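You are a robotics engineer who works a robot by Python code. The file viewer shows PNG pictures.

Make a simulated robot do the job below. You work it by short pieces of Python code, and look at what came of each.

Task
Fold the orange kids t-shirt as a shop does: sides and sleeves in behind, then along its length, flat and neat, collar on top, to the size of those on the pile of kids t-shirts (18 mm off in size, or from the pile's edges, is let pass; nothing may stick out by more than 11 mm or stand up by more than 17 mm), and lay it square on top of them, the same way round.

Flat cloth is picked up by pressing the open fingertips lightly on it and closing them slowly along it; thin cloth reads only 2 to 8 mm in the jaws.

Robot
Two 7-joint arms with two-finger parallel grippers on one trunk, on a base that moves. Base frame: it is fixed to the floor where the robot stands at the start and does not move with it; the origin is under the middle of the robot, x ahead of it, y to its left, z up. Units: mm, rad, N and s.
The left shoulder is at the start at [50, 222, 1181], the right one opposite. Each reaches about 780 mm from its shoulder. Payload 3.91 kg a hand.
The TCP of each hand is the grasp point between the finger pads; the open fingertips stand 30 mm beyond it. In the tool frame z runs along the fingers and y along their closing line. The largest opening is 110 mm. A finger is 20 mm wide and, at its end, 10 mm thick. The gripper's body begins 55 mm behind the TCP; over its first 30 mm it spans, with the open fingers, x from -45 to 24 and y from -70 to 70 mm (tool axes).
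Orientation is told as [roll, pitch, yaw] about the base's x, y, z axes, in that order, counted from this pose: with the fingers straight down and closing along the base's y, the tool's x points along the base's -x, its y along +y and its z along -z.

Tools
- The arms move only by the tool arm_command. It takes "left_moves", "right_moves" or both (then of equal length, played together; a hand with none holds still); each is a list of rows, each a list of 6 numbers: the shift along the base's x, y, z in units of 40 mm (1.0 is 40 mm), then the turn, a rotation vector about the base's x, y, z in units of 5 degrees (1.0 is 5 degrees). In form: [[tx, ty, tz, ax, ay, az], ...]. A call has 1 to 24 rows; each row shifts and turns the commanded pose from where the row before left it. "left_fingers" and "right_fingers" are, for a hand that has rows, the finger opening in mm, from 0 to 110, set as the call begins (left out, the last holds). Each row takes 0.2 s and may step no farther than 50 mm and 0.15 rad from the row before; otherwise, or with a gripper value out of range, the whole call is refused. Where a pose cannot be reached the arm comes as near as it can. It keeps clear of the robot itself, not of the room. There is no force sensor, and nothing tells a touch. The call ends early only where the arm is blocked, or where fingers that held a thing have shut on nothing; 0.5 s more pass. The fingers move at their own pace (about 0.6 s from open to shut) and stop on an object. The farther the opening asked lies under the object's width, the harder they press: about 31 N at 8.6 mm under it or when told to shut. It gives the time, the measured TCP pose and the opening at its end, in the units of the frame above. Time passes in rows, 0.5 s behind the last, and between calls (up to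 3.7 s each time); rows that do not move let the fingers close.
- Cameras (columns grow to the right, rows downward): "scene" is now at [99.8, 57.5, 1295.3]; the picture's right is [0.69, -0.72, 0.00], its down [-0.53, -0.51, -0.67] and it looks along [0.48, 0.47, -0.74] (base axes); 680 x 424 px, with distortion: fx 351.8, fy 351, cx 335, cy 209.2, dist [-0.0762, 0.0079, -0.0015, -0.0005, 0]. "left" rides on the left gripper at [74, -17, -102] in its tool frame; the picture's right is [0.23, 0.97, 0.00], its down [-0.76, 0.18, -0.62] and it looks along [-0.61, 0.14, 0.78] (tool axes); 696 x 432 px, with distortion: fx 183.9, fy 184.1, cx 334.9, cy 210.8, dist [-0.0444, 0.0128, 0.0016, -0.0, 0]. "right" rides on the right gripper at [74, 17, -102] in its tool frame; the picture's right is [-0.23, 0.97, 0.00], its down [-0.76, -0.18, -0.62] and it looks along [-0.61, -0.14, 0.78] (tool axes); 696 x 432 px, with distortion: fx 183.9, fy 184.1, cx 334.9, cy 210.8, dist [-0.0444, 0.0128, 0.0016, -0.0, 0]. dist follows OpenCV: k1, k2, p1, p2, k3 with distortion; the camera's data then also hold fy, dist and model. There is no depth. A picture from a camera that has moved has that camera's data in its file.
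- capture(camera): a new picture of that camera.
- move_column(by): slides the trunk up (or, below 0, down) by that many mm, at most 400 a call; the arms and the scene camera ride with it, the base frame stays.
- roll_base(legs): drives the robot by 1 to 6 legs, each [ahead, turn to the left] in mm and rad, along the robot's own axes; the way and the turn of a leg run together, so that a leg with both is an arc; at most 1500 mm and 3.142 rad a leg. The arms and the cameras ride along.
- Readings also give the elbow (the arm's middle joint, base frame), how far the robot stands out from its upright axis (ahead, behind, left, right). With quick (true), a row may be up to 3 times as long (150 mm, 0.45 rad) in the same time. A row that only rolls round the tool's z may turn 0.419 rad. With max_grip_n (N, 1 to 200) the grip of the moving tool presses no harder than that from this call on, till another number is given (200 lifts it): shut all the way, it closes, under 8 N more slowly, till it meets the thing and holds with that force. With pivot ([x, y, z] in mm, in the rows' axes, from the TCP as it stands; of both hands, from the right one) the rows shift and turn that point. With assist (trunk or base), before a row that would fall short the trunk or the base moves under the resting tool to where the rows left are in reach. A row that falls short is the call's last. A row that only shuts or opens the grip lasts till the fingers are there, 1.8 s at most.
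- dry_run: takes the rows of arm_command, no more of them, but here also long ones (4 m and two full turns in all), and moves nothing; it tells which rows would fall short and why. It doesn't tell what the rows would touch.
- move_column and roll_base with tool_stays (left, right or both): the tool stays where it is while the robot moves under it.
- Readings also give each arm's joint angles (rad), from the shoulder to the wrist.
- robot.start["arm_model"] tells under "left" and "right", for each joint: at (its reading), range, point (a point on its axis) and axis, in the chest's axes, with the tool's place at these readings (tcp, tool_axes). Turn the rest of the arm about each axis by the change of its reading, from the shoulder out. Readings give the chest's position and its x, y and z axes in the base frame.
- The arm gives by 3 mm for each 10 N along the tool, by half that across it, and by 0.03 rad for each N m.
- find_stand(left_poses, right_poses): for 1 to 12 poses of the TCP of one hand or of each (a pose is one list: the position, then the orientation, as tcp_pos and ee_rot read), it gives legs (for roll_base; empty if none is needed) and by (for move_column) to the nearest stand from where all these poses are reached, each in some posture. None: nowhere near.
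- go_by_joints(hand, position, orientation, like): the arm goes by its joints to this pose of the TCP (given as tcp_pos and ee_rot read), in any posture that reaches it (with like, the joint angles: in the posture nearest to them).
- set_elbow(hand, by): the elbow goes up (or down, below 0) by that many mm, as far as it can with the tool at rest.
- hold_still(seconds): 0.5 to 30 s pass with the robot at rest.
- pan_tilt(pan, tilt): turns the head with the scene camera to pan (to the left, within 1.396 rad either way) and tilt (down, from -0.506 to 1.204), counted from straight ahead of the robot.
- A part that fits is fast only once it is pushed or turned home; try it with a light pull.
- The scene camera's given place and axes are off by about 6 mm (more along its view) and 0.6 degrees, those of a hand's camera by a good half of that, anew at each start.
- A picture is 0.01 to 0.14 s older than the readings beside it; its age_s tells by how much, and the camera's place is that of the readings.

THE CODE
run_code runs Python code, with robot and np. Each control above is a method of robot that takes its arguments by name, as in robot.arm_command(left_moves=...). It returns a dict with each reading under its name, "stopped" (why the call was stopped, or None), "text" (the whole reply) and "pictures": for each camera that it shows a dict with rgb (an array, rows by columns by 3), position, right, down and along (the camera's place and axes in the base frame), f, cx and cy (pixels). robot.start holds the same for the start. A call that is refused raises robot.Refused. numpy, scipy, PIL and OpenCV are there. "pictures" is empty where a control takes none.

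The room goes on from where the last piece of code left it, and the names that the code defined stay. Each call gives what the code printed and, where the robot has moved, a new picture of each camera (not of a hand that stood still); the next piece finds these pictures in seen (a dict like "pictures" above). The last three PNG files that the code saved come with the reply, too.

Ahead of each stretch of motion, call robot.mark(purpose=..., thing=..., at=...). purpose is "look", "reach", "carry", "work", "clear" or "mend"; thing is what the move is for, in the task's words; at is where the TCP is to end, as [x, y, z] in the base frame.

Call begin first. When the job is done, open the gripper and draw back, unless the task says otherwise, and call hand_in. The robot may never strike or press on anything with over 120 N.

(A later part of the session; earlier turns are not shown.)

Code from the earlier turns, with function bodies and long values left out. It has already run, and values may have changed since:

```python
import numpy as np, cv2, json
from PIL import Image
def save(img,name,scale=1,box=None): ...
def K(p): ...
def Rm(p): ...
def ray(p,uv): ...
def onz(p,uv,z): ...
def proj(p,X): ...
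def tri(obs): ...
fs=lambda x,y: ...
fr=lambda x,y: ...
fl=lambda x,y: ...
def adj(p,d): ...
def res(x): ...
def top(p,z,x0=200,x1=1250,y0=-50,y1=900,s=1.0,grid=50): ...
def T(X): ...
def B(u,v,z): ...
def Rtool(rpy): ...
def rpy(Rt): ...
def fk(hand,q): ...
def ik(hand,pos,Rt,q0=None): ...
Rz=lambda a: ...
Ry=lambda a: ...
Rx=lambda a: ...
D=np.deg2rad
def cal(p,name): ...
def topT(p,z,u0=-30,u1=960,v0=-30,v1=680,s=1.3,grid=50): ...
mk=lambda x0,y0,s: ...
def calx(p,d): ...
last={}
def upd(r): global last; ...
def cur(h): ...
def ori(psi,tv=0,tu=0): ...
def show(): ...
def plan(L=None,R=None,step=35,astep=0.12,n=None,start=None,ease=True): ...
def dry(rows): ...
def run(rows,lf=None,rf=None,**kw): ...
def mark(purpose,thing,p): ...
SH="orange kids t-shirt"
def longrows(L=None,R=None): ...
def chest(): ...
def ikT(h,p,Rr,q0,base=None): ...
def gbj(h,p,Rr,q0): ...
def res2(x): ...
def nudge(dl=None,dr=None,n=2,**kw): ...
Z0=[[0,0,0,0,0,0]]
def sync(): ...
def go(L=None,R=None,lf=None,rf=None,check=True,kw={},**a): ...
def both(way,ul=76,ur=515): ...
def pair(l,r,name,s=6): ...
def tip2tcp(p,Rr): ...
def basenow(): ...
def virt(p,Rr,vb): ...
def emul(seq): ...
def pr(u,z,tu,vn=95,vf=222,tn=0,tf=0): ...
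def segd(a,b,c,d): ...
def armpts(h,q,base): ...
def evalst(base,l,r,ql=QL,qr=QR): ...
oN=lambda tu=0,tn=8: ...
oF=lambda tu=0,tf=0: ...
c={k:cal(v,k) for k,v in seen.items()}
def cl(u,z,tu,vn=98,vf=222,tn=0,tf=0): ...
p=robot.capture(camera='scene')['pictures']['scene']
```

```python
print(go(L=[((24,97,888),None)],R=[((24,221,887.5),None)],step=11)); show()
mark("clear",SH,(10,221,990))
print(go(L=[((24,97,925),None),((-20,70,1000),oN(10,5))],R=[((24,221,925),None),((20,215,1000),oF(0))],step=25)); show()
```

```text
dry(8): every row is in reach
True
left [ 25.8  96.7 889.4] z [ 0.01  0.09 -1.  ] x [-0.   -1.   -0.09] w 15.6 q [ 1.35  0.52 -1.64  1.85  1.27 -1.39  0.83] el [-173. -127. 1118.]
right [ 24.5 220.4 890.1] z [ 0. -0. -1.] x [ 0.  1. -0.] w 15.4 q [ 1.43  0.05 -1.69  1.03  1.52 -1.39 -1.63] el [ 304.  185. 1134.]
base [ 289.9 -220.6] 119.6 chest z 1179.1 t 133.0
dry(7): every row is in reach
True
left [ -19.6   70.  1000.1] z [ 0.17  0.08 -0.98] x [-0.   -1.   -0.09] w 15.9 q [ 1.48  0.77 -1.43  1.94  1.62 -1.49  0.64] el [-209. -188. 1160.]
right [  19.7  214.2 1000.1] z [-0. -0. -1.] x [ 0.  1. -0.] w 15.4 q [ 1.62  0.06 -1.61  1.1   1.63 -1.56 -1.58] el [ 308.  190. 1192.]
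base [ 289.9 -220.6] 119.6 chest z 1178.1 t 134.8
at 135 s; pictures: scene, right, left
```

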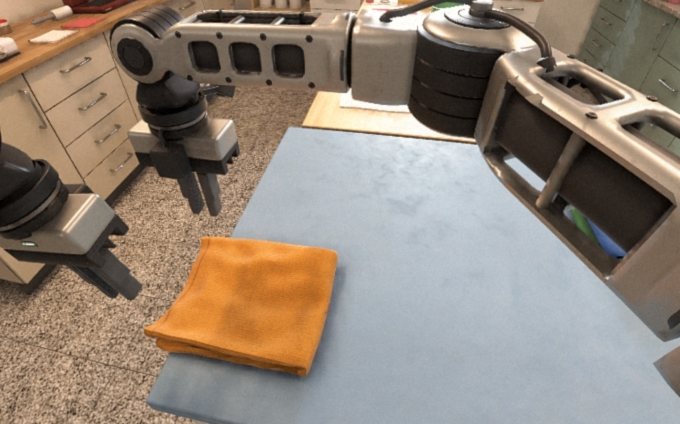

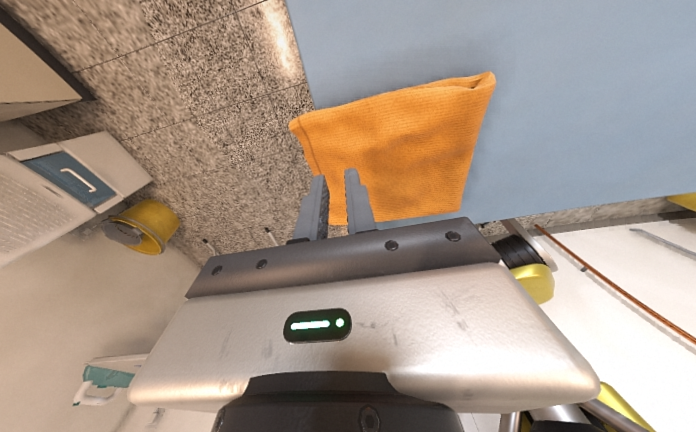

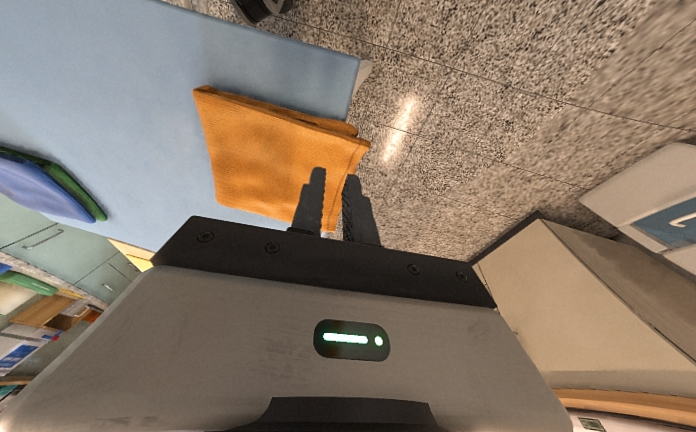

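```python
P13=dict(seen); c={k:cal(v,k) for k,v in seen.items()}
print('cabinet foot',[T(onz(c['scene'],uv,0)).round(0) for uv in [(28,295),(130,185)]],'purifier',[T(onz(c['left'],uv,0)).round(0) for uv in [(580,203),(540,212)]],'bucket',T(onz(c['right'],(178,215),0)).round(0),'rack',T(onz(c['right'],(268,228),0)).round(0))
Image.fromarray(np.hstack([topT(c[k],z,u0=-70,u1=230,v0=-10,v1=290,s=2.4,grid=20) for k,z in(('left',848),('right',848))])).save('a.png')
for vb in [(-130,-170,90),(-180,-170,85),(-220,-150,80)]:
    print(vb)
    seq=[(vb,*cl(-100,1000,10)),(vb,*cl(-110,930,40)),(vb,*cl(-100,868,65)),(vb,*cl(-31,868,65)),(vb,*cl(-20,930,50)),(vb,*cl(30,1030,25)),(vb,*cl(70,1120,0))]
    emul(seq)
    for s_ in seq[2:]: print('   ',evalst(*s_,qr=[1.6,-.1,-2.2,1.3,1.7,-1.7,-1.8],ql=[.9,.5,-1.4,1.9,1.3,-.8,.9]))
```

```text
cabinet foot [array([-1251.,   461.,     0.]), array([-1235.,  1254.,     0.])] purifier [array([-1396.,   344.,     0.]), array([-1276.,   470.,     0.])] bucket [-1409.  -317.     0.] rack [-756. -617.    0.]
(-130, -170, 90)
dry(7): right hand would fall short: row 3 (row 3: joint 2, 6 at its end (1 is at the shoulder); short by 7.0 mm and 0.052 rad; another posture of the arm reaches the last pose; with assist the robot looks for a place from which the rows are in reach)
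    e 0 16  d 120 121 121  qL [ 0.6   0.76 -1.39  2.09  1.34 -0.41  0.88] qR [ 1.41 -0.38 -2.3   0.99  1.6  -1.99 -1.78]
    e 0 0  d 123 124 123  qL [ 0.53  0.51 -1.33  1.99  1.06 -0.53  1.1 ] qR [ 1.49 -0.27 -2.39  1.18  1.66 -1.93 -1.72]
    e 0 0  d 124 124 124  qL [ 0.75  0.38 -1.3   2.15  0.89 -1.01  1.55] qR [ 1.75 -0.04 -2.22  1.55  1.71 -1.8  -1.67]
    e 0 0  d 120 117 117  qL [ 1.39 -0.04 -1.37  1.9   1.32 -1.42  1.9 ] qR [ 2.    0.47 -2.    1.91  1.76 -1.67 -1.82]
    e 3 0  d 110 124 110  qL [ 2.1  -0.38 -1.57  1.31  2.1  -1.5   1.68] qR [ 2.05  0.88 -1.72  1.93  1.94 -1.67 -2.09]
(-180, -170, 85)
dry(7): left hand would fall short: row 7 (row 7: joint 2 at its end (1 is at the shoulder); short by 18.0 mm and 0.087 rad; no clear posture reaches the last pose from here; with assist the robot looks for a place from which the rows are in reach)
    e 0 4  d 120 123 121  qL [ 0.46  0.65 -1.27  2.08  1.03 -0.49  1.13] qR [ 1.42 -0.38 -2.33  1.02  1.55 -1.99 -1.82]
    e 0 0  d 122 124 122  qL [ 0.44  0.4  -1.24  1.95  0.86 -0.6   1.22] qR [ 1.52 -0.24 -2.42  1.26  1.6  -1.88 -1.76]
    e 0 0  d 122 124 122  qL [ 0.71  0.27 -1.28  2.08  0.77 -1.06  1.63] qR [ 1.77 -0.01 -2.25  1.59  1.64 -1.76 -1.74]
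    e 0 0  d 115 115 115  qL [ 1.46 -0.11 -1.42  1.78  1.33 -1.35  1.96] qR [ 2.01  0.51 -2.02  1.89  1.71 -1.66 -1.96]
    e 22 0  d 112 125 113  qL [ 2.06 -0.38 -1.57  1.25  2.06 -1.47  1.71] qR [ 2.05  0.88 -1.75  1.85  1.92 -1.68 -2.27]
(-220, -150, 80)
dry(7): left hand would fall short: row 7 (row 7: joint 2 at its end (1 is at the shoulder); short by 32.0 mm and 0.14 rad; no clear posture reaches the last pose from here; with assist the robot looks for a place from which the rows are in reach)
    e 0 0  d 121 124 122  qL [ 0.27  0.55 -1.14  2.11  0.76 -0.59  1.26] qR [ 1.46 -0.38 -2.37  1.15  1.57 -1.95 -1.78]
    e 0 0  d 123 124 123  qL [ 0.36  0.32 -1.21  1.95  0.63 -0.63  1.38] qR [ 1.56 -0.22 -2.44  1.37  1.55 -1.84 -1.73]
    e 0 0  d 122 123 122  qL [ 0.65  0.19 -1.27  2.06  0.62 -1.12  1.73] qR [ 1.79  0.01 -2.26  1.68  1.59 -1.73 -1.75]
    e 0 0  d 111 112 111  qL [ 1.39 -0.18 -1.37  1.72  1.23 -1.44  2.03] qR [ 2.02  0.54 -2.02  1.93  1.67 -1.64 -2.03]
    e 34 0  d 114 126 114  qL [ 2.05 -0.38 -1.57  1.24  2.04 -1.43  1.79] qR [ 2.05  0.88 -1.75  1.83  1.91 -1.68 -2.38]
at 135 s; pictures: scene, a.png
```

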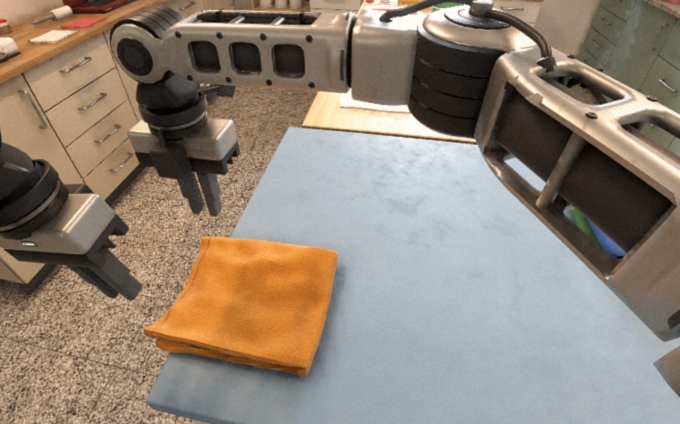

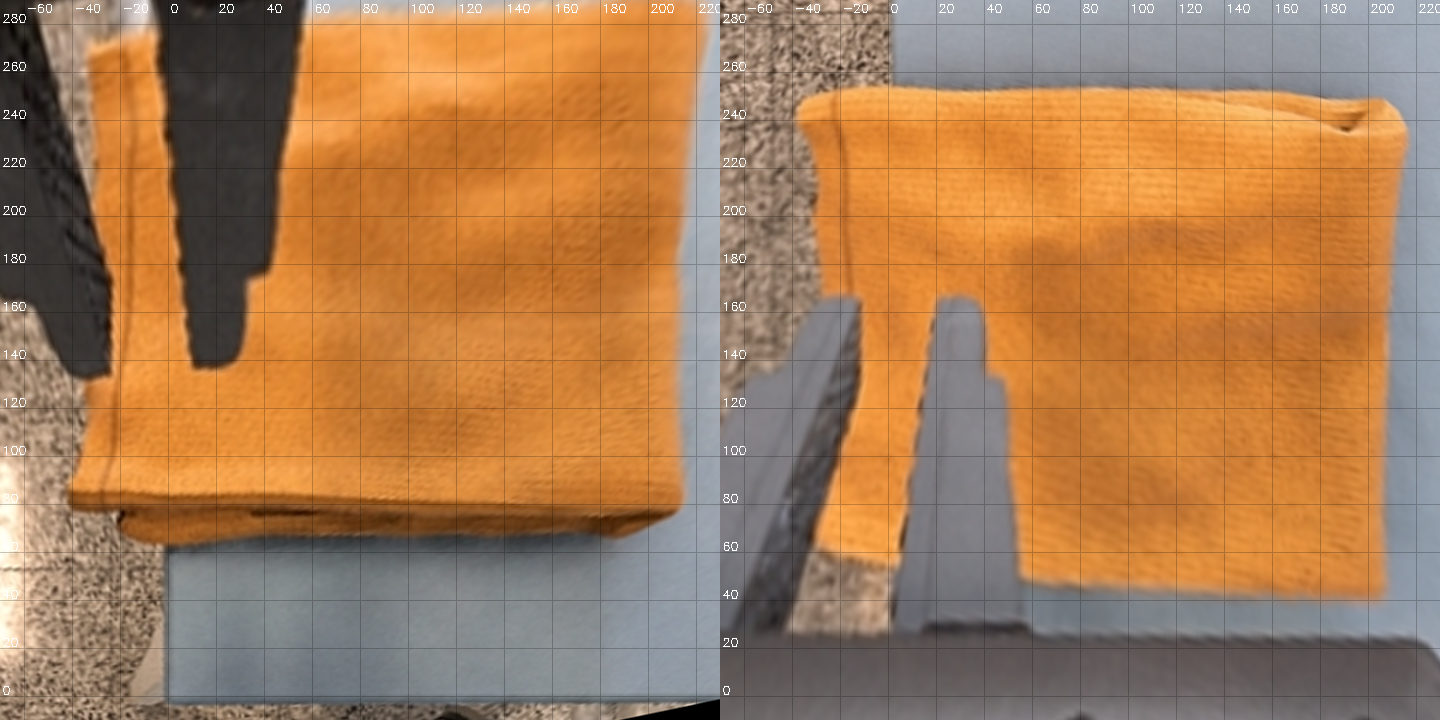

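```python
b=basenow(); p1=b[:2]-130*np.array([np.cos(D(b[2])),np.sin(D(b[2]))]); h2=D(86); Rr=110; h1=D(173)
for _ in range(10):
    dv=np.array([-180,-172])-p1-Rr*np.array([np.sin(h1)-np.sin(h2),np.cos(h2)-np.cos(h1)]); h1=np.arctan2(dv[1],dv[0])%(2*np.pi)
legs=[[-130,0],[0,float(h1-D(b[2]))],[float(np.linalg.norm(dv)),0],[float(Rr*(h1-h2)),float(h2-h1)]]; print(legs)
mark("reach",SH,(-31,236,868))
upd(robot.roll_base(legs=legs)); sync(); show()
```

```text
[[-130, 0], [0, 0.9466891759819487], [437.36150314649836, 0], [169.11635309983455, -1.5374213918166777]]
STOPPED: stopped in leg 4: the robot was blocked (the scanner: something stands in the base's way); the commanded pose is now the measured one
left [-420.3  129.6  999.6] z [ 0.19  0.05 -0.98] x [-0.19 -0.98 -0.09] w 15.9 q [ 1.48  0.77 -1.43  1.94  1.62 -1.49  0.64] el [-656.  -87. 1159.]
right [-353.4  264.3  999.5] z [-0. -0. -1.] x [ 0.19  0.98 -0.  ] w 15.4 q [ 1.62  0.06 -1.61  1.1   1.63 -1.56 -1.58] el [ -76.  186. 1191.]
base [-173.6 -213.7] 108.4 chest z 1178.1 t 147.8
at 148 s; pictures: scene, right, left
```

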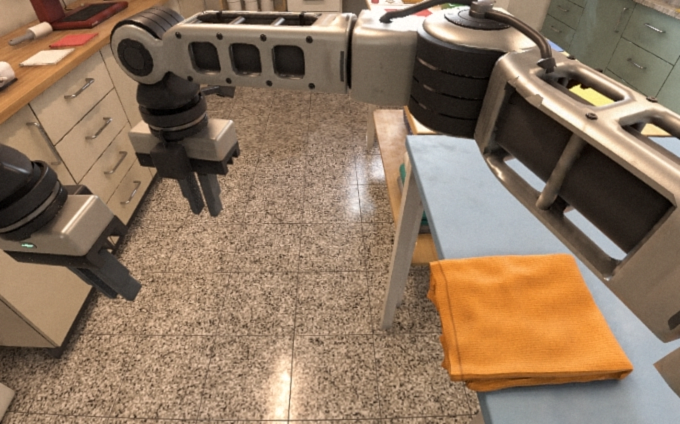

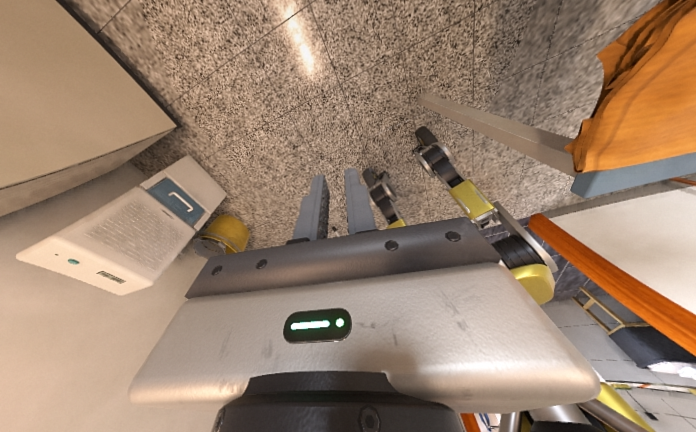

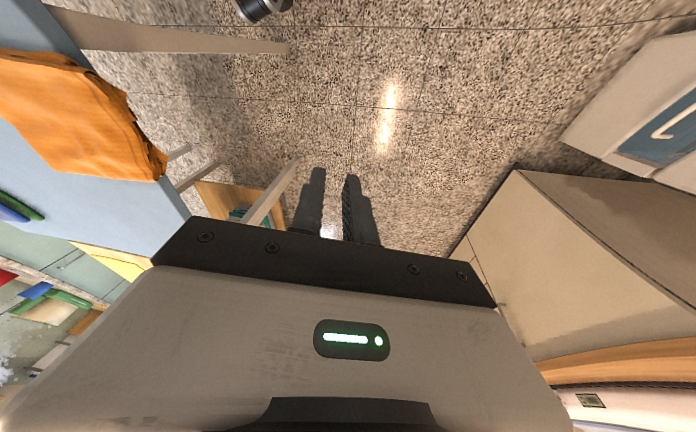

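```python
P14=dict(seen); c={k:cal(v,k) for k,v in seen.items()}
print('leg foot',T(onz(c['right'],(422,97),0)).round(0),T(onz(c['left'],(288,48),0)).round(0),'wheel',T(onz(c['right'],(420,130),70)).round(0))
save(seen['right']['rgb'],'a.png',4,(340,0,696,260)); save(seen['left']['rgb'],'b.png',6,(0,20,220,200))
for h in (108,100,95,90,85):
    vb=(-173.6,-213.7,h); print(h)
    for s_ in [(vb,*cl(-75,862,72,86,236)),(vb,*cl(-31,865,70,86,236)),(vb,*cl(20,1120,0,86,236))]: print('   ',evalst(*s_,qr=[1.6,-.1,-2.2,1.3,1.7,-1.7,-1.8],ql=[.9,.5,-1.4,1.9,1.3,-.8,.9]))
```

```text
leg foot [41. 40.  0.] [13. 35.  0.] wheel [-17. -96.  70.]
108
    e 0 0  d 149 150 149  qL [ 0.57  0.18 -1.31  1.6   1.64 -0.69  0.43] qR [ 1.48  0.02 -2.48  1.2   1.7  -1.94 -1.7 ]
    e 0 0  d 150 150 150  qL [ 0.62  0.06 -1.39  1.53  1.53 -0.63  0.57] qR [ 1.55  0.15 -2.52  1.38  1.68 -1.85 -1.65]
    e 62 0  d 183 186 186  qL [ 2.18 -0.38 -1.57  1.41  2.15 -1.24  1.44] qR [ 2.15  1.24 -1.79  1.97  1.87 -1.8  -2.09]
100
    e 0 0  d 145 150 146  qL [ 0.56  0.32 -1.3   1.71  1.6  -0.58  0.51] qR [ 1.42 -0.15 -2.47  1.    1.63 -1.98 -1.84]
    e 0 0  d 147 150 147  qL [ 0.63  0.2  -1.39  1.64  1.46 -0.53  0.7 ] qR [ 1.51 -0.02 -2.49  1.21  1.63 -1.89 -1.77]
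    e 34 0  d 156 163 157  qL [ 2.11 -0.38 -1.57  1.32  2.1  -1.38  1.51] qR [ 2.11  1.01 -1.81  1.85  1.9  -1.7  -2.14]
95
    e 0 0  d 140 150 142  qL [ 0.55  0.41 -1.3   1.77  1.57 -0.5   0.56] qR [ 1.38 -0.27 -2.49  0.86  1.58 -1.99 -1.94]
    e 0 0  d 144 150 145  qL [ 0.63  0.29 -1.39  1.71  1.38 -0.46  0.8 ] qR [ 1.47 -0.13 -2.48  1.09  1.59 -1.91 -1.86]
    e 17 0  d 137 154 138  qL [ 2.08 -0.38 -1.57  1.27  2.07 -1.47  1.56] qR [ 2.07  0.88 -1.8   1.77  1.91 -1.67 -2.18]
90
    e 0 2  d 133 149 136  qL [ 0.54  0.5  -1.31  1.84  1.53 -0.42  0.63] qR [ 1.32 -0.38 -2.5   0.7   1.52 -1.99 -2.05]
    e 0 0  d 140 150 141  qL [ 0.61  0.37 -1.37  1.78  1.29 -0.42  0.9 ] qR [ 1.43 -0.24 -2.49  0.96  1.55 -1.92 -1.95]
    e 0 0  d 119 150 119  qL [ 1.92 -0.38 -1.44  1.23  1.88 -1.67  1.65] qR [ 2.03  0.74 -1.77  1.68  1.91 -1.65 -2.23]
85
    e 0 19  d 130 141 135  qL [ 0.54  0.6  -1.33  1.9   1.47 -0.33  0.72] qR [ 1.31 -0.38 -2.35  0.74  1.32 -1.99 -2.08]
    e 0 0  d 133 150 135  qL [ 0.55  0.45 -1.31  1.84  1.18 -0.4   1.  ] qR [ 1.38 -0.36 -2.5   0.81  1.5  -1.92 -2.05]
    e 0 0  d 116 148 117  qL [ 1.79 -0.3  -1.34  1.31  1.74 -1.78  1.75] qR [ 1.92  0.62 -1.64  1.58  1.86 -1.7  -2.25]
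at 148 s; pictures: a.png, b.png
```

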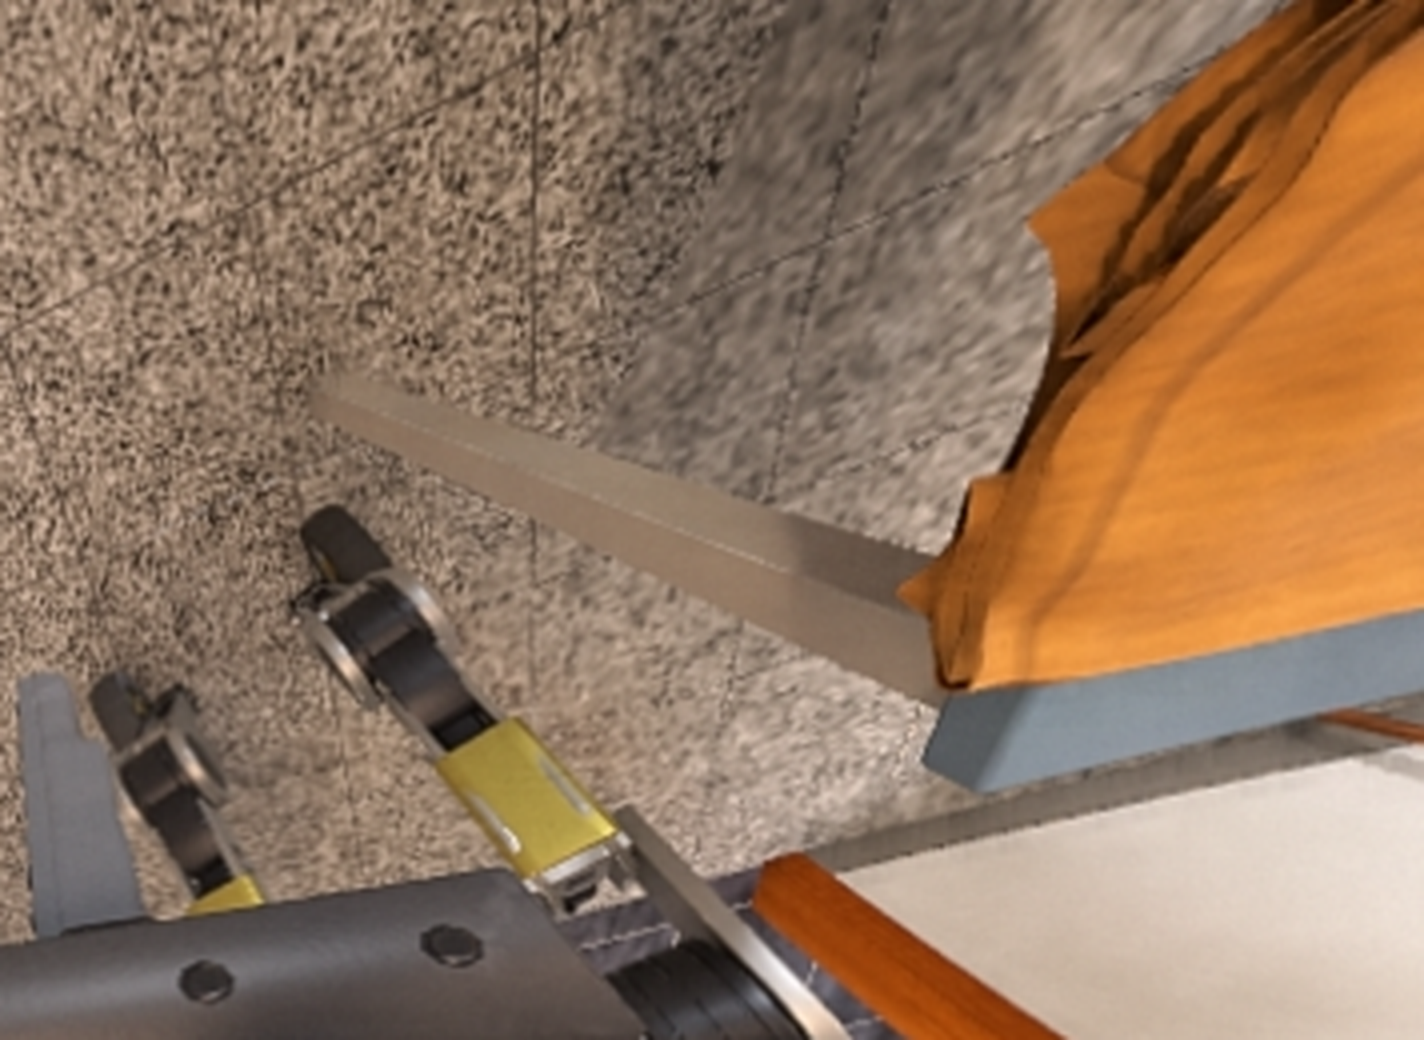

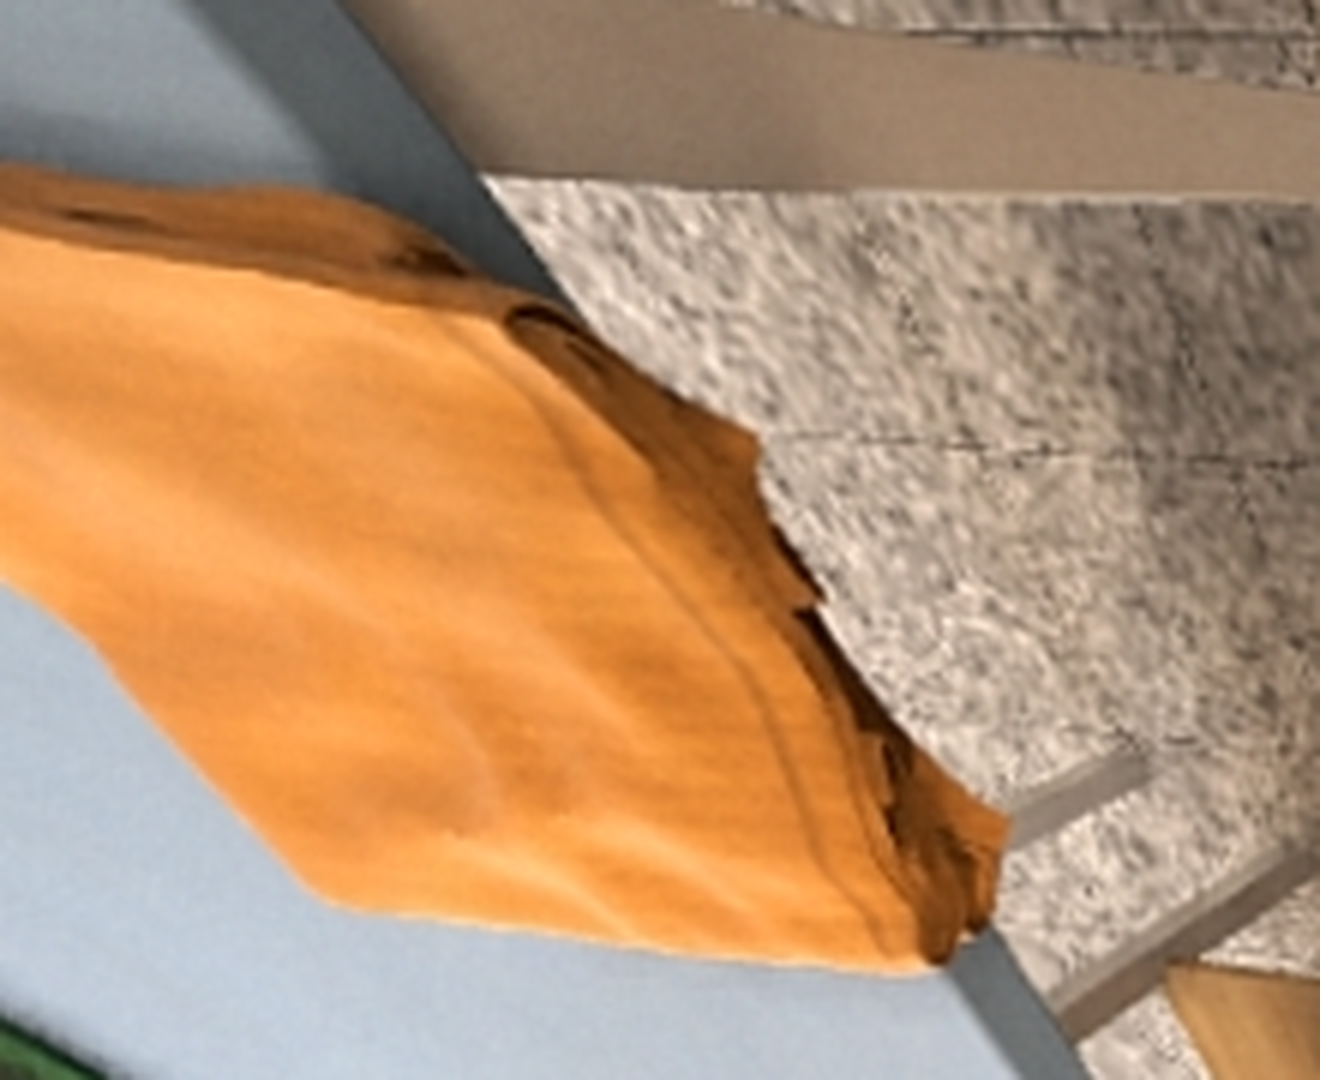

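```python
a4=mk(340,0,4); b6=mk(0,20,6)
for k,(a,b) in {'near tip':((897,592),(757,437)),'far tip':((1028,225),(1010,822)),'hem near corner':((975,688),(508,318)),'flap1 corner':((972,480),(822,603))}.items():
    X,e=tri([(c['right'],a4(*a)),(c['left'],b6(*b))]); print(k,T(X).round(0),e)
b0=basenow()
for tu in (75,85):
    seq=[(b0,*cl(-190,980,25,86,236)),(b0,*cl(-120,900,60,86,236)),(b0,*cl(-85,850,tu,86,236)),(b0,*cl(-33,850,tu,86,236)),(b0,*cl(-33,862,tu,86,236)),(b0,*cl(-30,930,55,86,236)),(b0,*cl(-10,1030,40,86,236)),(b0,*cl(-10,1115,30,86,236))]
    emul(seq)
    for s_ in seq[2:]: print('   ',evalst(*s_,qr=[1.6,-.1,-2.2,1.3,1.7,-1.7,-1.8],ql=[.9,.5,-1.4,1.9,1.3,-.8,.9]))
```

```text
near tip [-41. 106. 829.] [0.9, 0.9]
far tip [-38. 219. 822.] [1.3, 1.3]
hem near corner [-40.  80. 862.] [2.1, 2.1]
flap1 corner [-35. 146. 833.] [0.3, 0.3]
dry(8): every row is in reach
    e 0 0  d 148 150 148  qL [ 0.56  0.19 -1.32  1.53  1.82 -0.68  0.23] qR [ 1.41 -0.02 -2.5   1.08  1.69 -1.98 -1.73]
    e 0 0  d 149 150 149  qL [ 0.52  0.04 -1.31  1.43  1.68 -0.67  0.3 ] qR [ 1.46  0.11 -2.55  1.26  1.66 -1.91 -1.67]
    e 0 0  d 149 150 150  qL [ 0.52  0.04 -1.3   1.47  1.65 -0.68  0.36] qR [ 1.5   0.12 -2.55  1.31  1.68 -1.91 -1.67]
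    e 0 0  d 150 150 150  qL [ 0.89 -0.01 -1.44  1.71  1.22 -0.85  1.18] qR [ 1.83  0.36 -2.43  1.7   1.7  -1.75 -1.64]
    e 0 0  d 147 150 147  qL [ 1.29 -0.22 -1.39  1.68  1.36 -1.13  1.51] qR [ 2.12  0.69 -2.28  1.93  1.73 -1.81 -1.77]
    e 0 0  d 143 150 144  qL [ 1.58 -0.34 -1.25  1.53  1.58 -1.37  1.54] qR [ 2.24  0.84 -2.07  1.92  1.82 -1.96 -1.89]
dry(8): right hand would fall short: row 3, 4, 5 (row 3: joint 3, 6 at its end (1 is at the shoulder); short by 12.0 mm and 0.122 rad; another posture of the arm reaches the last pose; with assist the robot looks for a place from which the rows are in reach)
    e 0 26  d 145 145 145  qL [ 0.51  0.18 -1.3   1.42  2.14 -0.72 -0.12] qR [ 1.39 -0.04 -2.55  1.08  1.69 -1.99 -1.74]
    e 0 17  d 148 148 148  qL [ 0.5   0.04 -1.33  1.33  2.09 -0.67 -0.1 ] qR [ 1.4   0.09 -2.55  1.2   1.62 -1.99 -1.69]
    e 0 18  d 148 148 148  qL [ 0.53  0.05 -1.36  1.37  2.1  -0.63 -0.06] qR [ 1.45  0.1  -2.55  1.25  1.64 -1.99 -1.68]
    e 0 0  d 150 150 150  qL [ 0.89 -0.01 -1.44  1.71  1.22 -0.85  1.18] qR [ 1.83  0.36 -2.43  1.7   1.7  -1.75 -1.64]
    e 0 0  d 147 150 147  qL [ 1.29 -0.22 -1.39  1.68  1.36 -1.13  1.51] qR [ 2.12  0.69 -2.28  1.93  1.73 -1.81 -1.77]
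    e 0 0  d 143 150 144  qL [ 1.58 -0.34 -1.25  1.53  1.58 -1.37  1.54] qR [ 2.24  0.84 -2.07  1.92  1.82 -1.96 -1.89]
at 148 s; pictures: scene
```

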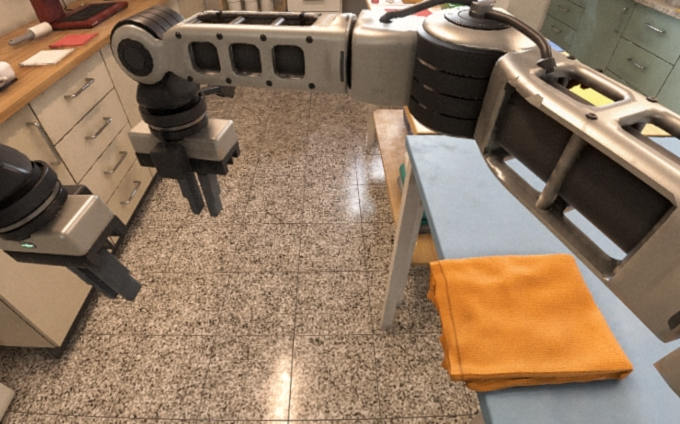

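```python
VN,VF=89,235
def clC(uc,zc,tu,vn=None,vf=None):
    oL,oR=ori(90,0,tu),ori(270,0,tu)
    return (tip2tcp((uc,vn or VN,zc),oL),oL),(tip2tcp((uc,vf or VF,zc),oR),oR)
def go2(seq,**k): return go(L=[s[0] for s in seq],R=[s[1] for s in seq],**k)
mark("reach",SH,clC(-4,858,72)[1][0])
print(go2([(((-270,95,955),ori(90,0,35)),((-230,245,955),ori(270,0,32))),clC(-115,868,62),clC(-58,852,72)],lf=100,rf=100,step=30)); show()
```

```text
dry(15): every row is in reach
True
left [-86.7  89.1 861.5] z [ 0.95  0.   -0.31] x [ 0. -1.  0.] w 100.5 q [ 0.65  0.21 -1.39  1.6   1.75 -0.64  0.39] el [-499.  -81.  946.]
right [-86.4 234.4 861.4] z [ 0.95  0.   -0.31] x [-0.  1.  0.] w 99.6 q [ 1.44  0.06 -2.39  1.18  1.63 -2.01 -1.69] el [ -70.  183. 1125.]
base [-173.6 -213.7] 108.4 chest z 1178.0 t 151.4
at 151 s; pictures: scene, right, left
```

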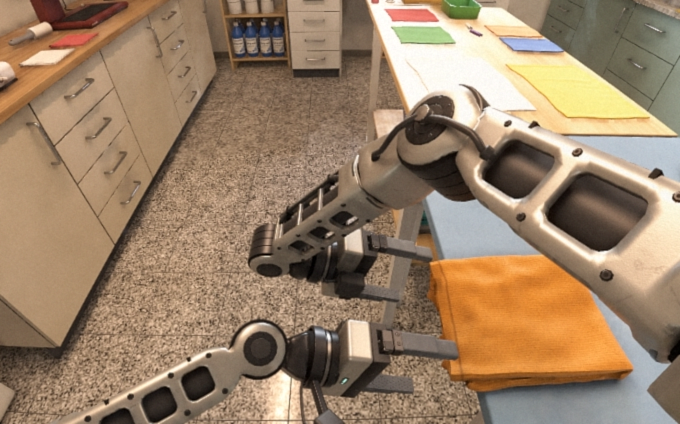

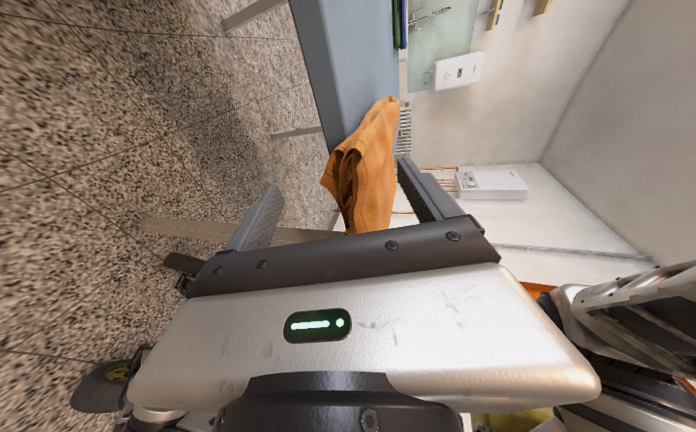

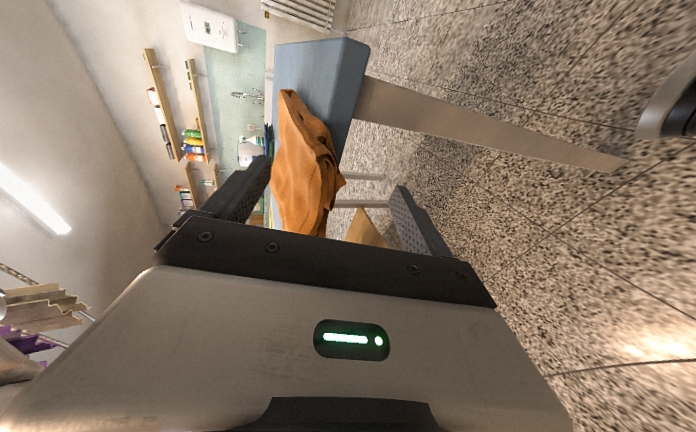

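```python
P15=dict(seen); c15={k:cal(v,k) for k,v in seen.items()}
def overlay(p,rgb,polys,box,s):
    im=np.array(Image.fromarray(rgb).crop(box).resize(((box[2]-box[0])*s,(box[3]-box[1])*s),Image.LANCZOS))
    for pts_,col in polys:
        uv=proj(p,[B(*a) for a in pts_]); q=((uv-box[:2]+.5)*s-.5).astype(np.int32)
        cv2.polylines(im,[q.reshape(-1,1,2)],False,col,1,cv2.LINE_AA)
    return im
edge=lambda z:[(0,v,z) for v in range(0,400,20)]
def tipline(v,u,z): return [(u,v-10,z),(u,v+10,z)]
polys=[(edge(846),(255,0,0)),(edge(820),(255,0,255))]
for v in (VN,VF): polys+=[(tipline(v,-4,858),(0,255,0)),([(-9.5,v,804.5),(-8.8,v,826.5),(-5.5,v,853)],(0,0,255))]
Image.fromarray(np.hstack([overlay(c15['left'],seen['left']['rgb'],polys,(240,20,420,250),4),overlay(c15['right'],seen['right']['rgb'],polys,(250,20,430,250),4)])).save('a.png')
```

```text
at 151 s; pictures: a.png
```

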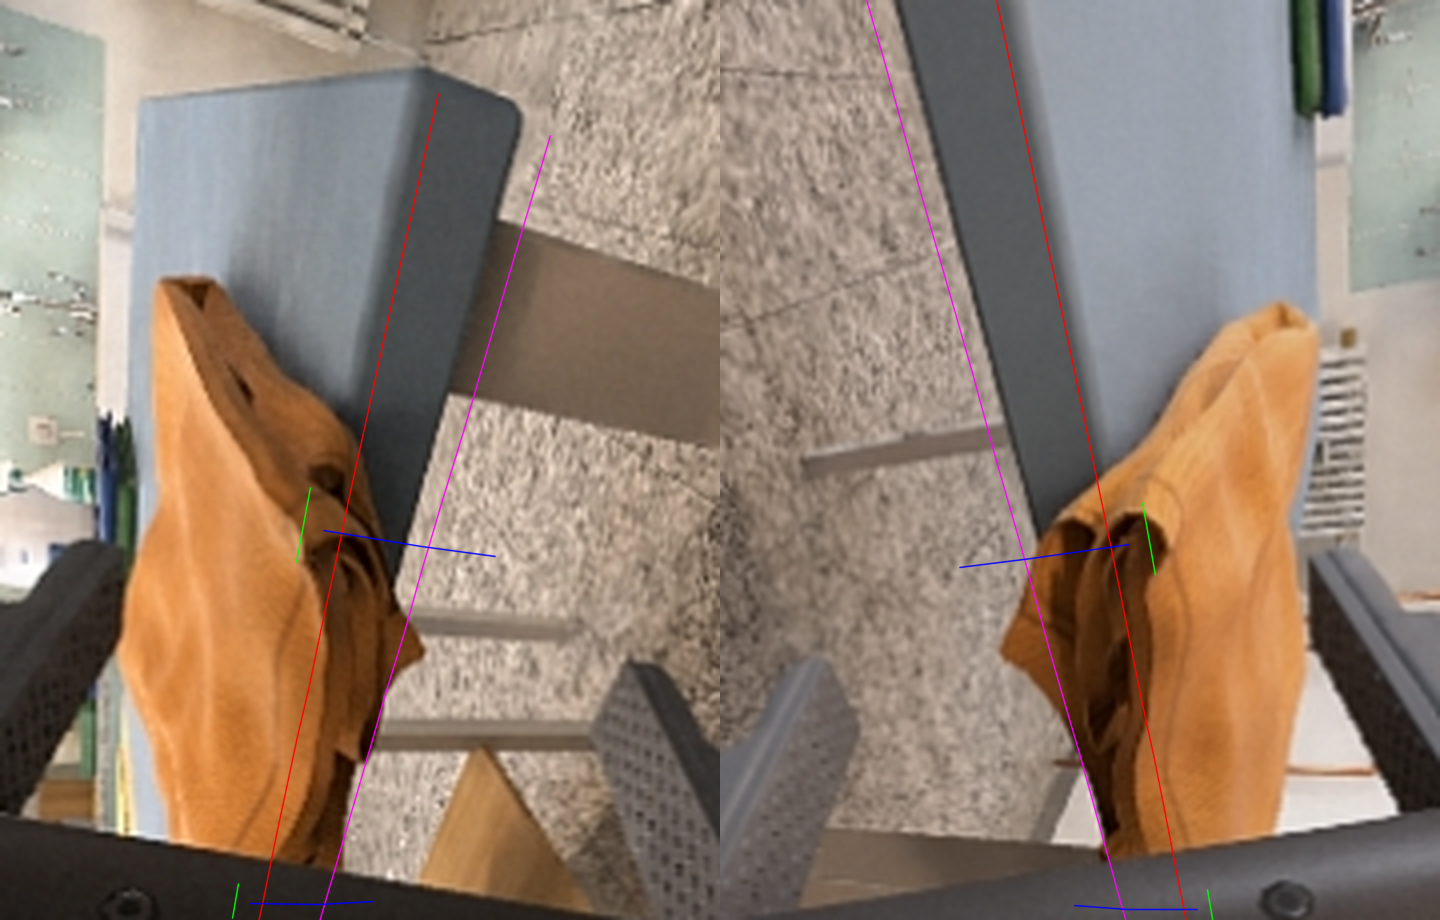

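```python
print(go2([clC(3,852,72)],step=14)); show()
mark("work",SH,clC(-6,858,72)[1][0])
for w,(uc,zc) in ((62,(-2,855)),(32,(-5,857)),(0,(-6,858))):
    go2([clC(uc,zc,72)],lf=w,rf=w,n=1,check=False); print(last['left_grip_width'],last['right_grip_width'])
upd(robot.arm_command(left_moves=Z0,right_moves=Z0)); show()
```

```text
dry(6): every row is in reach
True
left [-25.4  88.6 861.6] z [ 0.95  0.   -0.31] x [ 0. -1.  0.] w 100.5 q [ 0.67  0.04 -1.46  1.48  1.68 -0.57  0.48] el [-453.  -60.  946.]
right [-25.5 234.9 861.5] z [ 0.95  0.   -0.31] x [-0.  1.  0.] w 99.6 q [ 1.49  0.22 -2.43  1.38  1.57 -1.95 -1.64] el [ -22.  197. 1140.]
base [-173.6 -213.7] 108.4 chest z 1178.1 t 153.1
62.6 61.6
32.4 31.7
7.1 7.1
left [-34.1  88.9 867.5] z [ 0.95  0.   -0.31] x [ 0. -1.  0.] w 7.1 q [ 0.68  0.07 -1.45  1.52  1.67 -0.57  0.5 ] el [-461.  -60.  948.]
right [-34.4 234.8 867.9] z [ 0.95  0.   -0.31] x [-0.  1.  0.] w 7.1 q [ 1.5   0.21 -2.41  1.38  1.59 -1.97 -1.64] el [ -27.  196. 1142.]
base [-173.6 -213.7] 108.4 chest z 1178.1 t 156.0
at 156 s; pictures: scene, right, left
```

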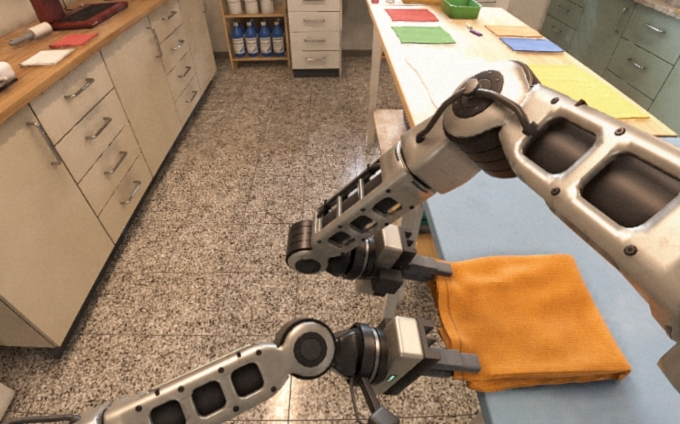

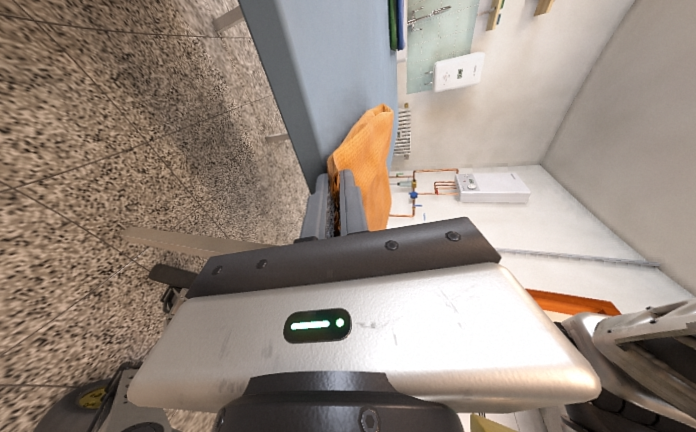

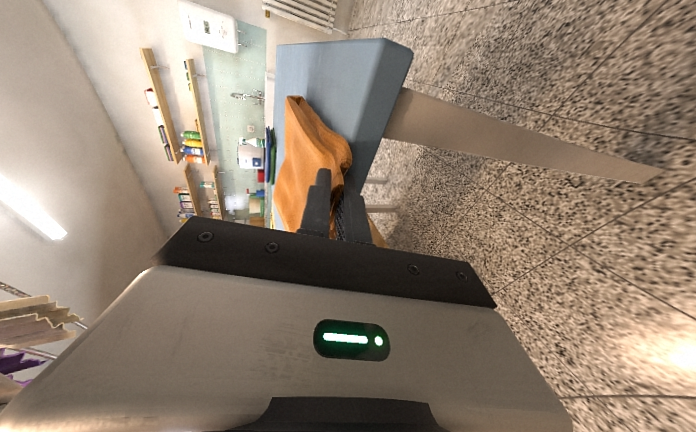

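```python
pair((270,80,420,250),(290,90,440,260),'a.png',5)
mark("carry",SH,(-10,235,1120))
print(go2([clC(-4,885,66),clC(8,950,50),clC(14,1030,36),clC(5,1095,28)],step=20)); show()
```

```text
dry(16): every row is in reach
True
left [  -9.    88.9 1121.8] z [ 0.47  0.   -0.88] x [ 0. -1. -0.] w 6.9 q [ 1.6  -0.37 -1.22  1.48  1.59 -1.43  1.53] el [-368.   57. 1192.]
right [  -8.4  234.9 1121.5] z [ 0.47 -0.   -0.88] x [-0.  1. -0.] w 6.9 q [ 2.3   0.85 -2.11  1.92  1.86 -1.93 -1.92] el [ 169.  126. 1311.]
base [-173.6 -213.7] 108.4 chest z 1177.6 t 159.8
at 160 s; pictures: scene, right, left, a.png
```

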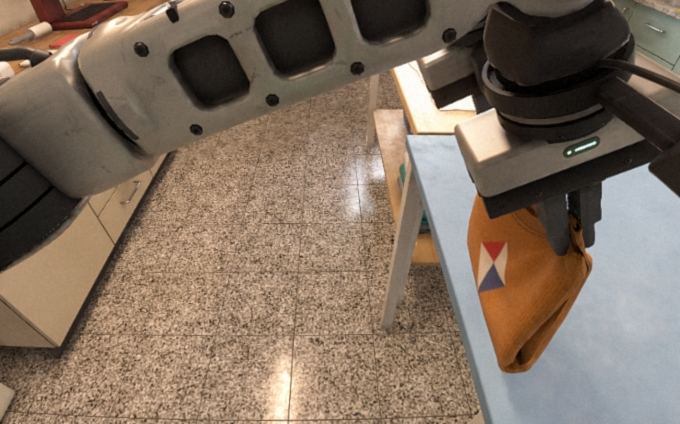

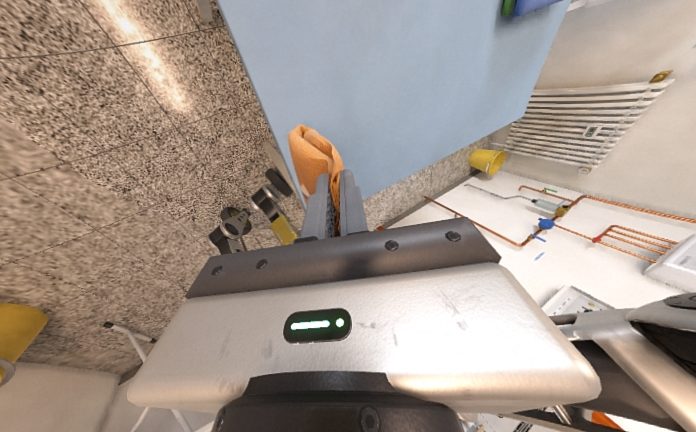

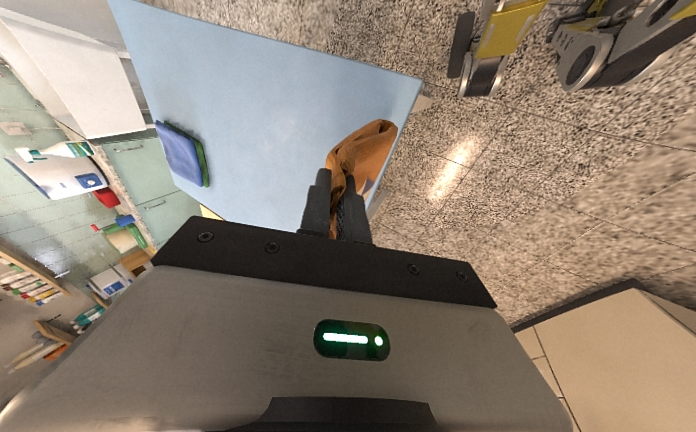

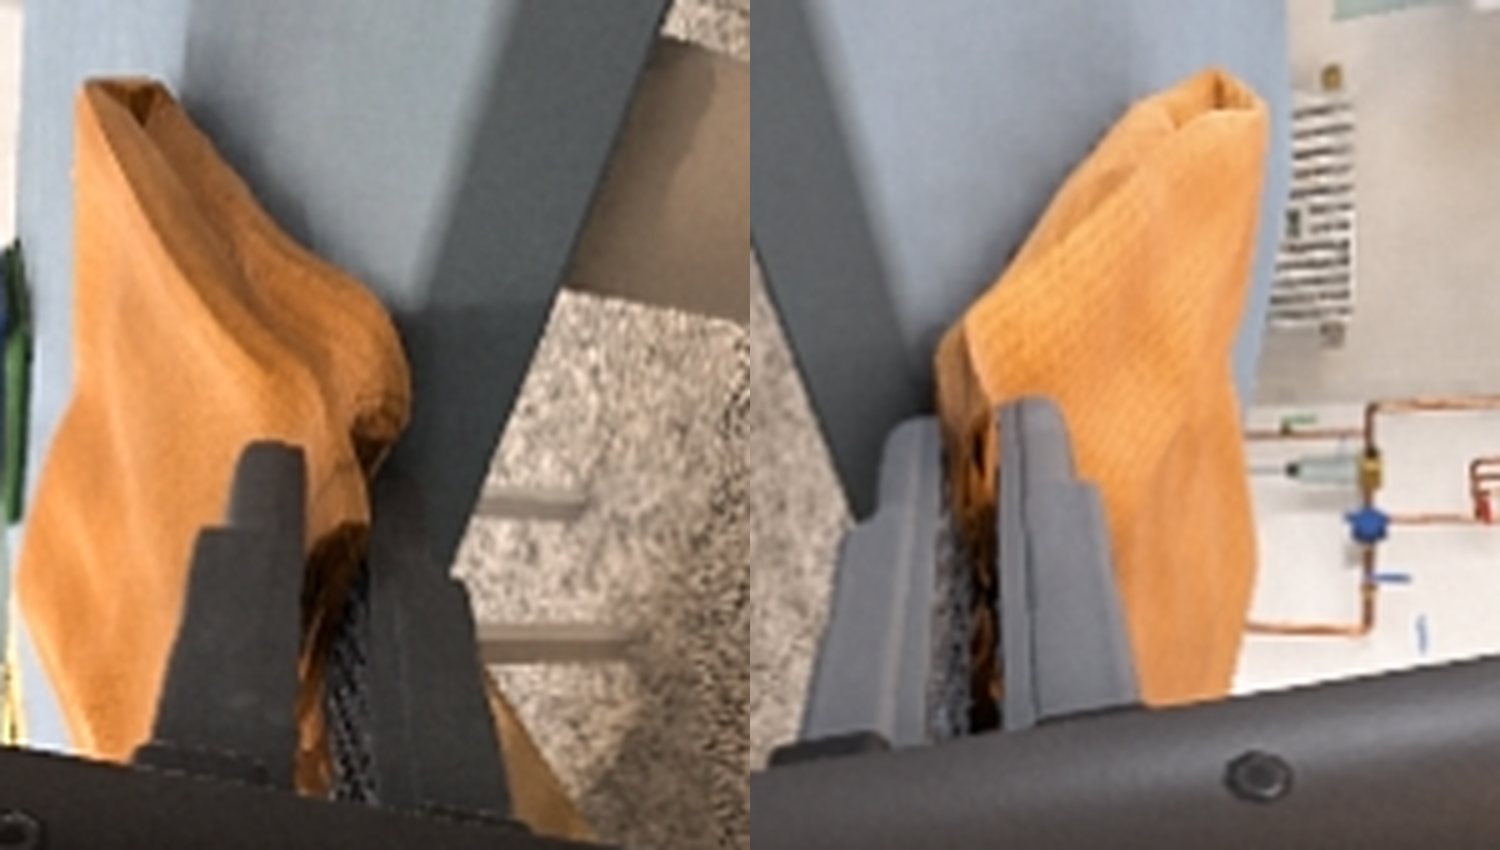

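```python
HS=(VF-VN)/2
def pp(C,phi,tu,hs=None):
    Q=Rz(D(phi)); out=[]; hs=hs or HS
    for sgn,psi in((-1,90),(1,270)):
        o=Q@ori(psi,0,tu); out.append((tip2tcp(np.array(C,float)+Q@np.array([0,sgn*hs,0]),o),o))
    return tuple(out)
b=basenow(); fw=np.array([np.cos(D(b[2])),np.sin(D(b[2]))]); Cc=b[:2]+430*fw
mark("carry",SH,(850,485,925))
ok=go2([pp((-140,205,1115),-32,14),pp((*Cc,1125),b[2]-180,-5)],step=28,astep=.1); show()
if ok:
    p1=b[:2]-200*fw; h1=np.arctan2(-430-p1[1],1100-p1[0])
    legs=[[-200,0],[0,float(h1-D(b[2]))],[float(np.hypot(1100-p1[0],-430-p1[1])),0],[float(300*(np.pi/2-h1)),float(np.pi/2-h1)]]
    print(legs); upd(robot.roll_base(legs=legs)); sync(); show()
```

```text
dry(17): every row is in reach
left [-379.6  165.6 1154.7] z [-0.03  0.08 -1.  ] x [-0.94 -0.33  0.  ] w 6.9 q [ 1.88  0.45 -1.41  1.67  1.8  -1.8  -0.3 ] el [-590.  -26. 1265.]
right [-241.6  212.9 1154.3] z [-0.03  0.08 -1.  ] x [ 0.95  0.32 -0.  ] w 6.7 q [ 2.32  0.39 -1.99  1.67  2.17 -1.41 -0.48] el [  45.  135. 1365.]
base [-173.6 -213.7] 108.4 chest z 1178.3 t 164.2
[[-200, 0], [0, -1.9201245139085235], [1208.8878973244862, 0], [477.6272517245698, 1.5920908390818993]]
left [1332.7  313.8 1155.4] z [ 0.    0.09 -1.  ] x [-1.   -0.02 -0.  ] w 6.7 q [ 1.88  0.45 -1.41  1.66  1.8  -1.8  -0.31] el [1074.  196. 1265.]
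right [1478.2  315.9 1153.7] z [-0.    0.09 -1.  ] x [ 1.    0.01 -0.  ] w 6.7 q [ 2.32  0.39 -1.99  1.67  2.17 -1.41 -0.48] el [1727.  153. 1364.]
base [1411.  -113.9] 90.6 chest z 1178.3 t 180.2
at 180 s; pictures: scene, right, left
```

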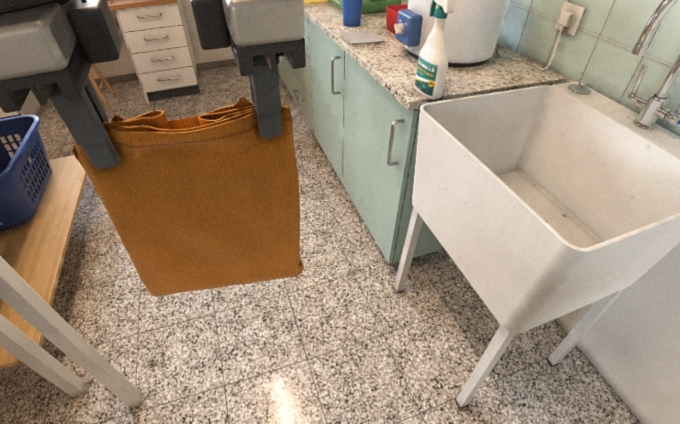

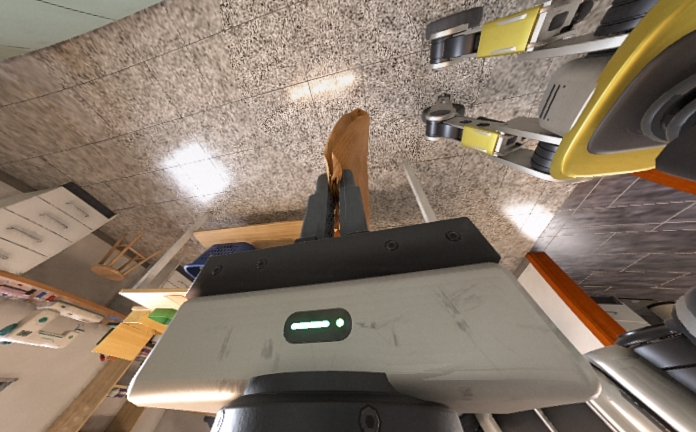

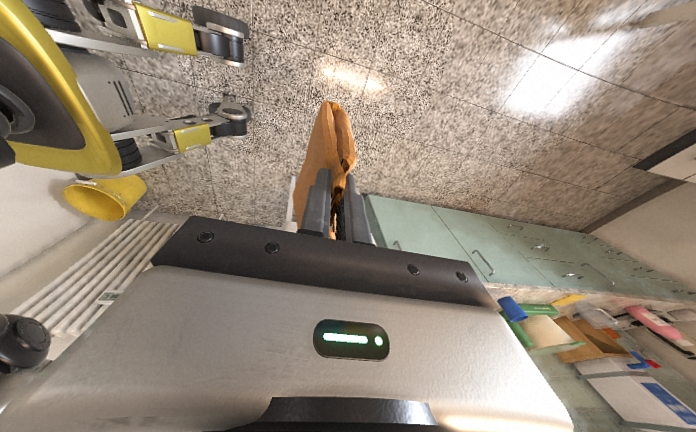

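```python
b=basenow(); h=D(b[2]); Rr=150
d=(410-b[1]-Rr*(np.cos(h)+1))/np.sin(h)
upd(robot.roll_base(legs=[[float(d),0],[float(Rr*(np.pi-h)),float(np.pi-h)]]))
upd(robot.pan_tilt(pan=0,tilt=0.75)); sync(); show()
```

```text
left [ 829.1  336.2 1155.1] z [-0.09  0.   -1.  ] x [ 0.01 -1.   -0.  ] w 6.7 q [ 1.88  0.45 -1.41  1.66  1.79 -1.8  -0.31] el [ 944.   77. 1265.]
right [ 829.1  481.6 1153.3] z [-0.09 -0.   -1.  ] x [-0.  1. -0.] w 6.7 q [ 2.32  0.39 -1.99  1.67  2.16 -1.41 -0.48] el [ 994.  730. 1364.]
base [1256.7  407.9] -179.6 chest z 1178.3 t 188.3
at 188 s; pictures: scene, right, left
```

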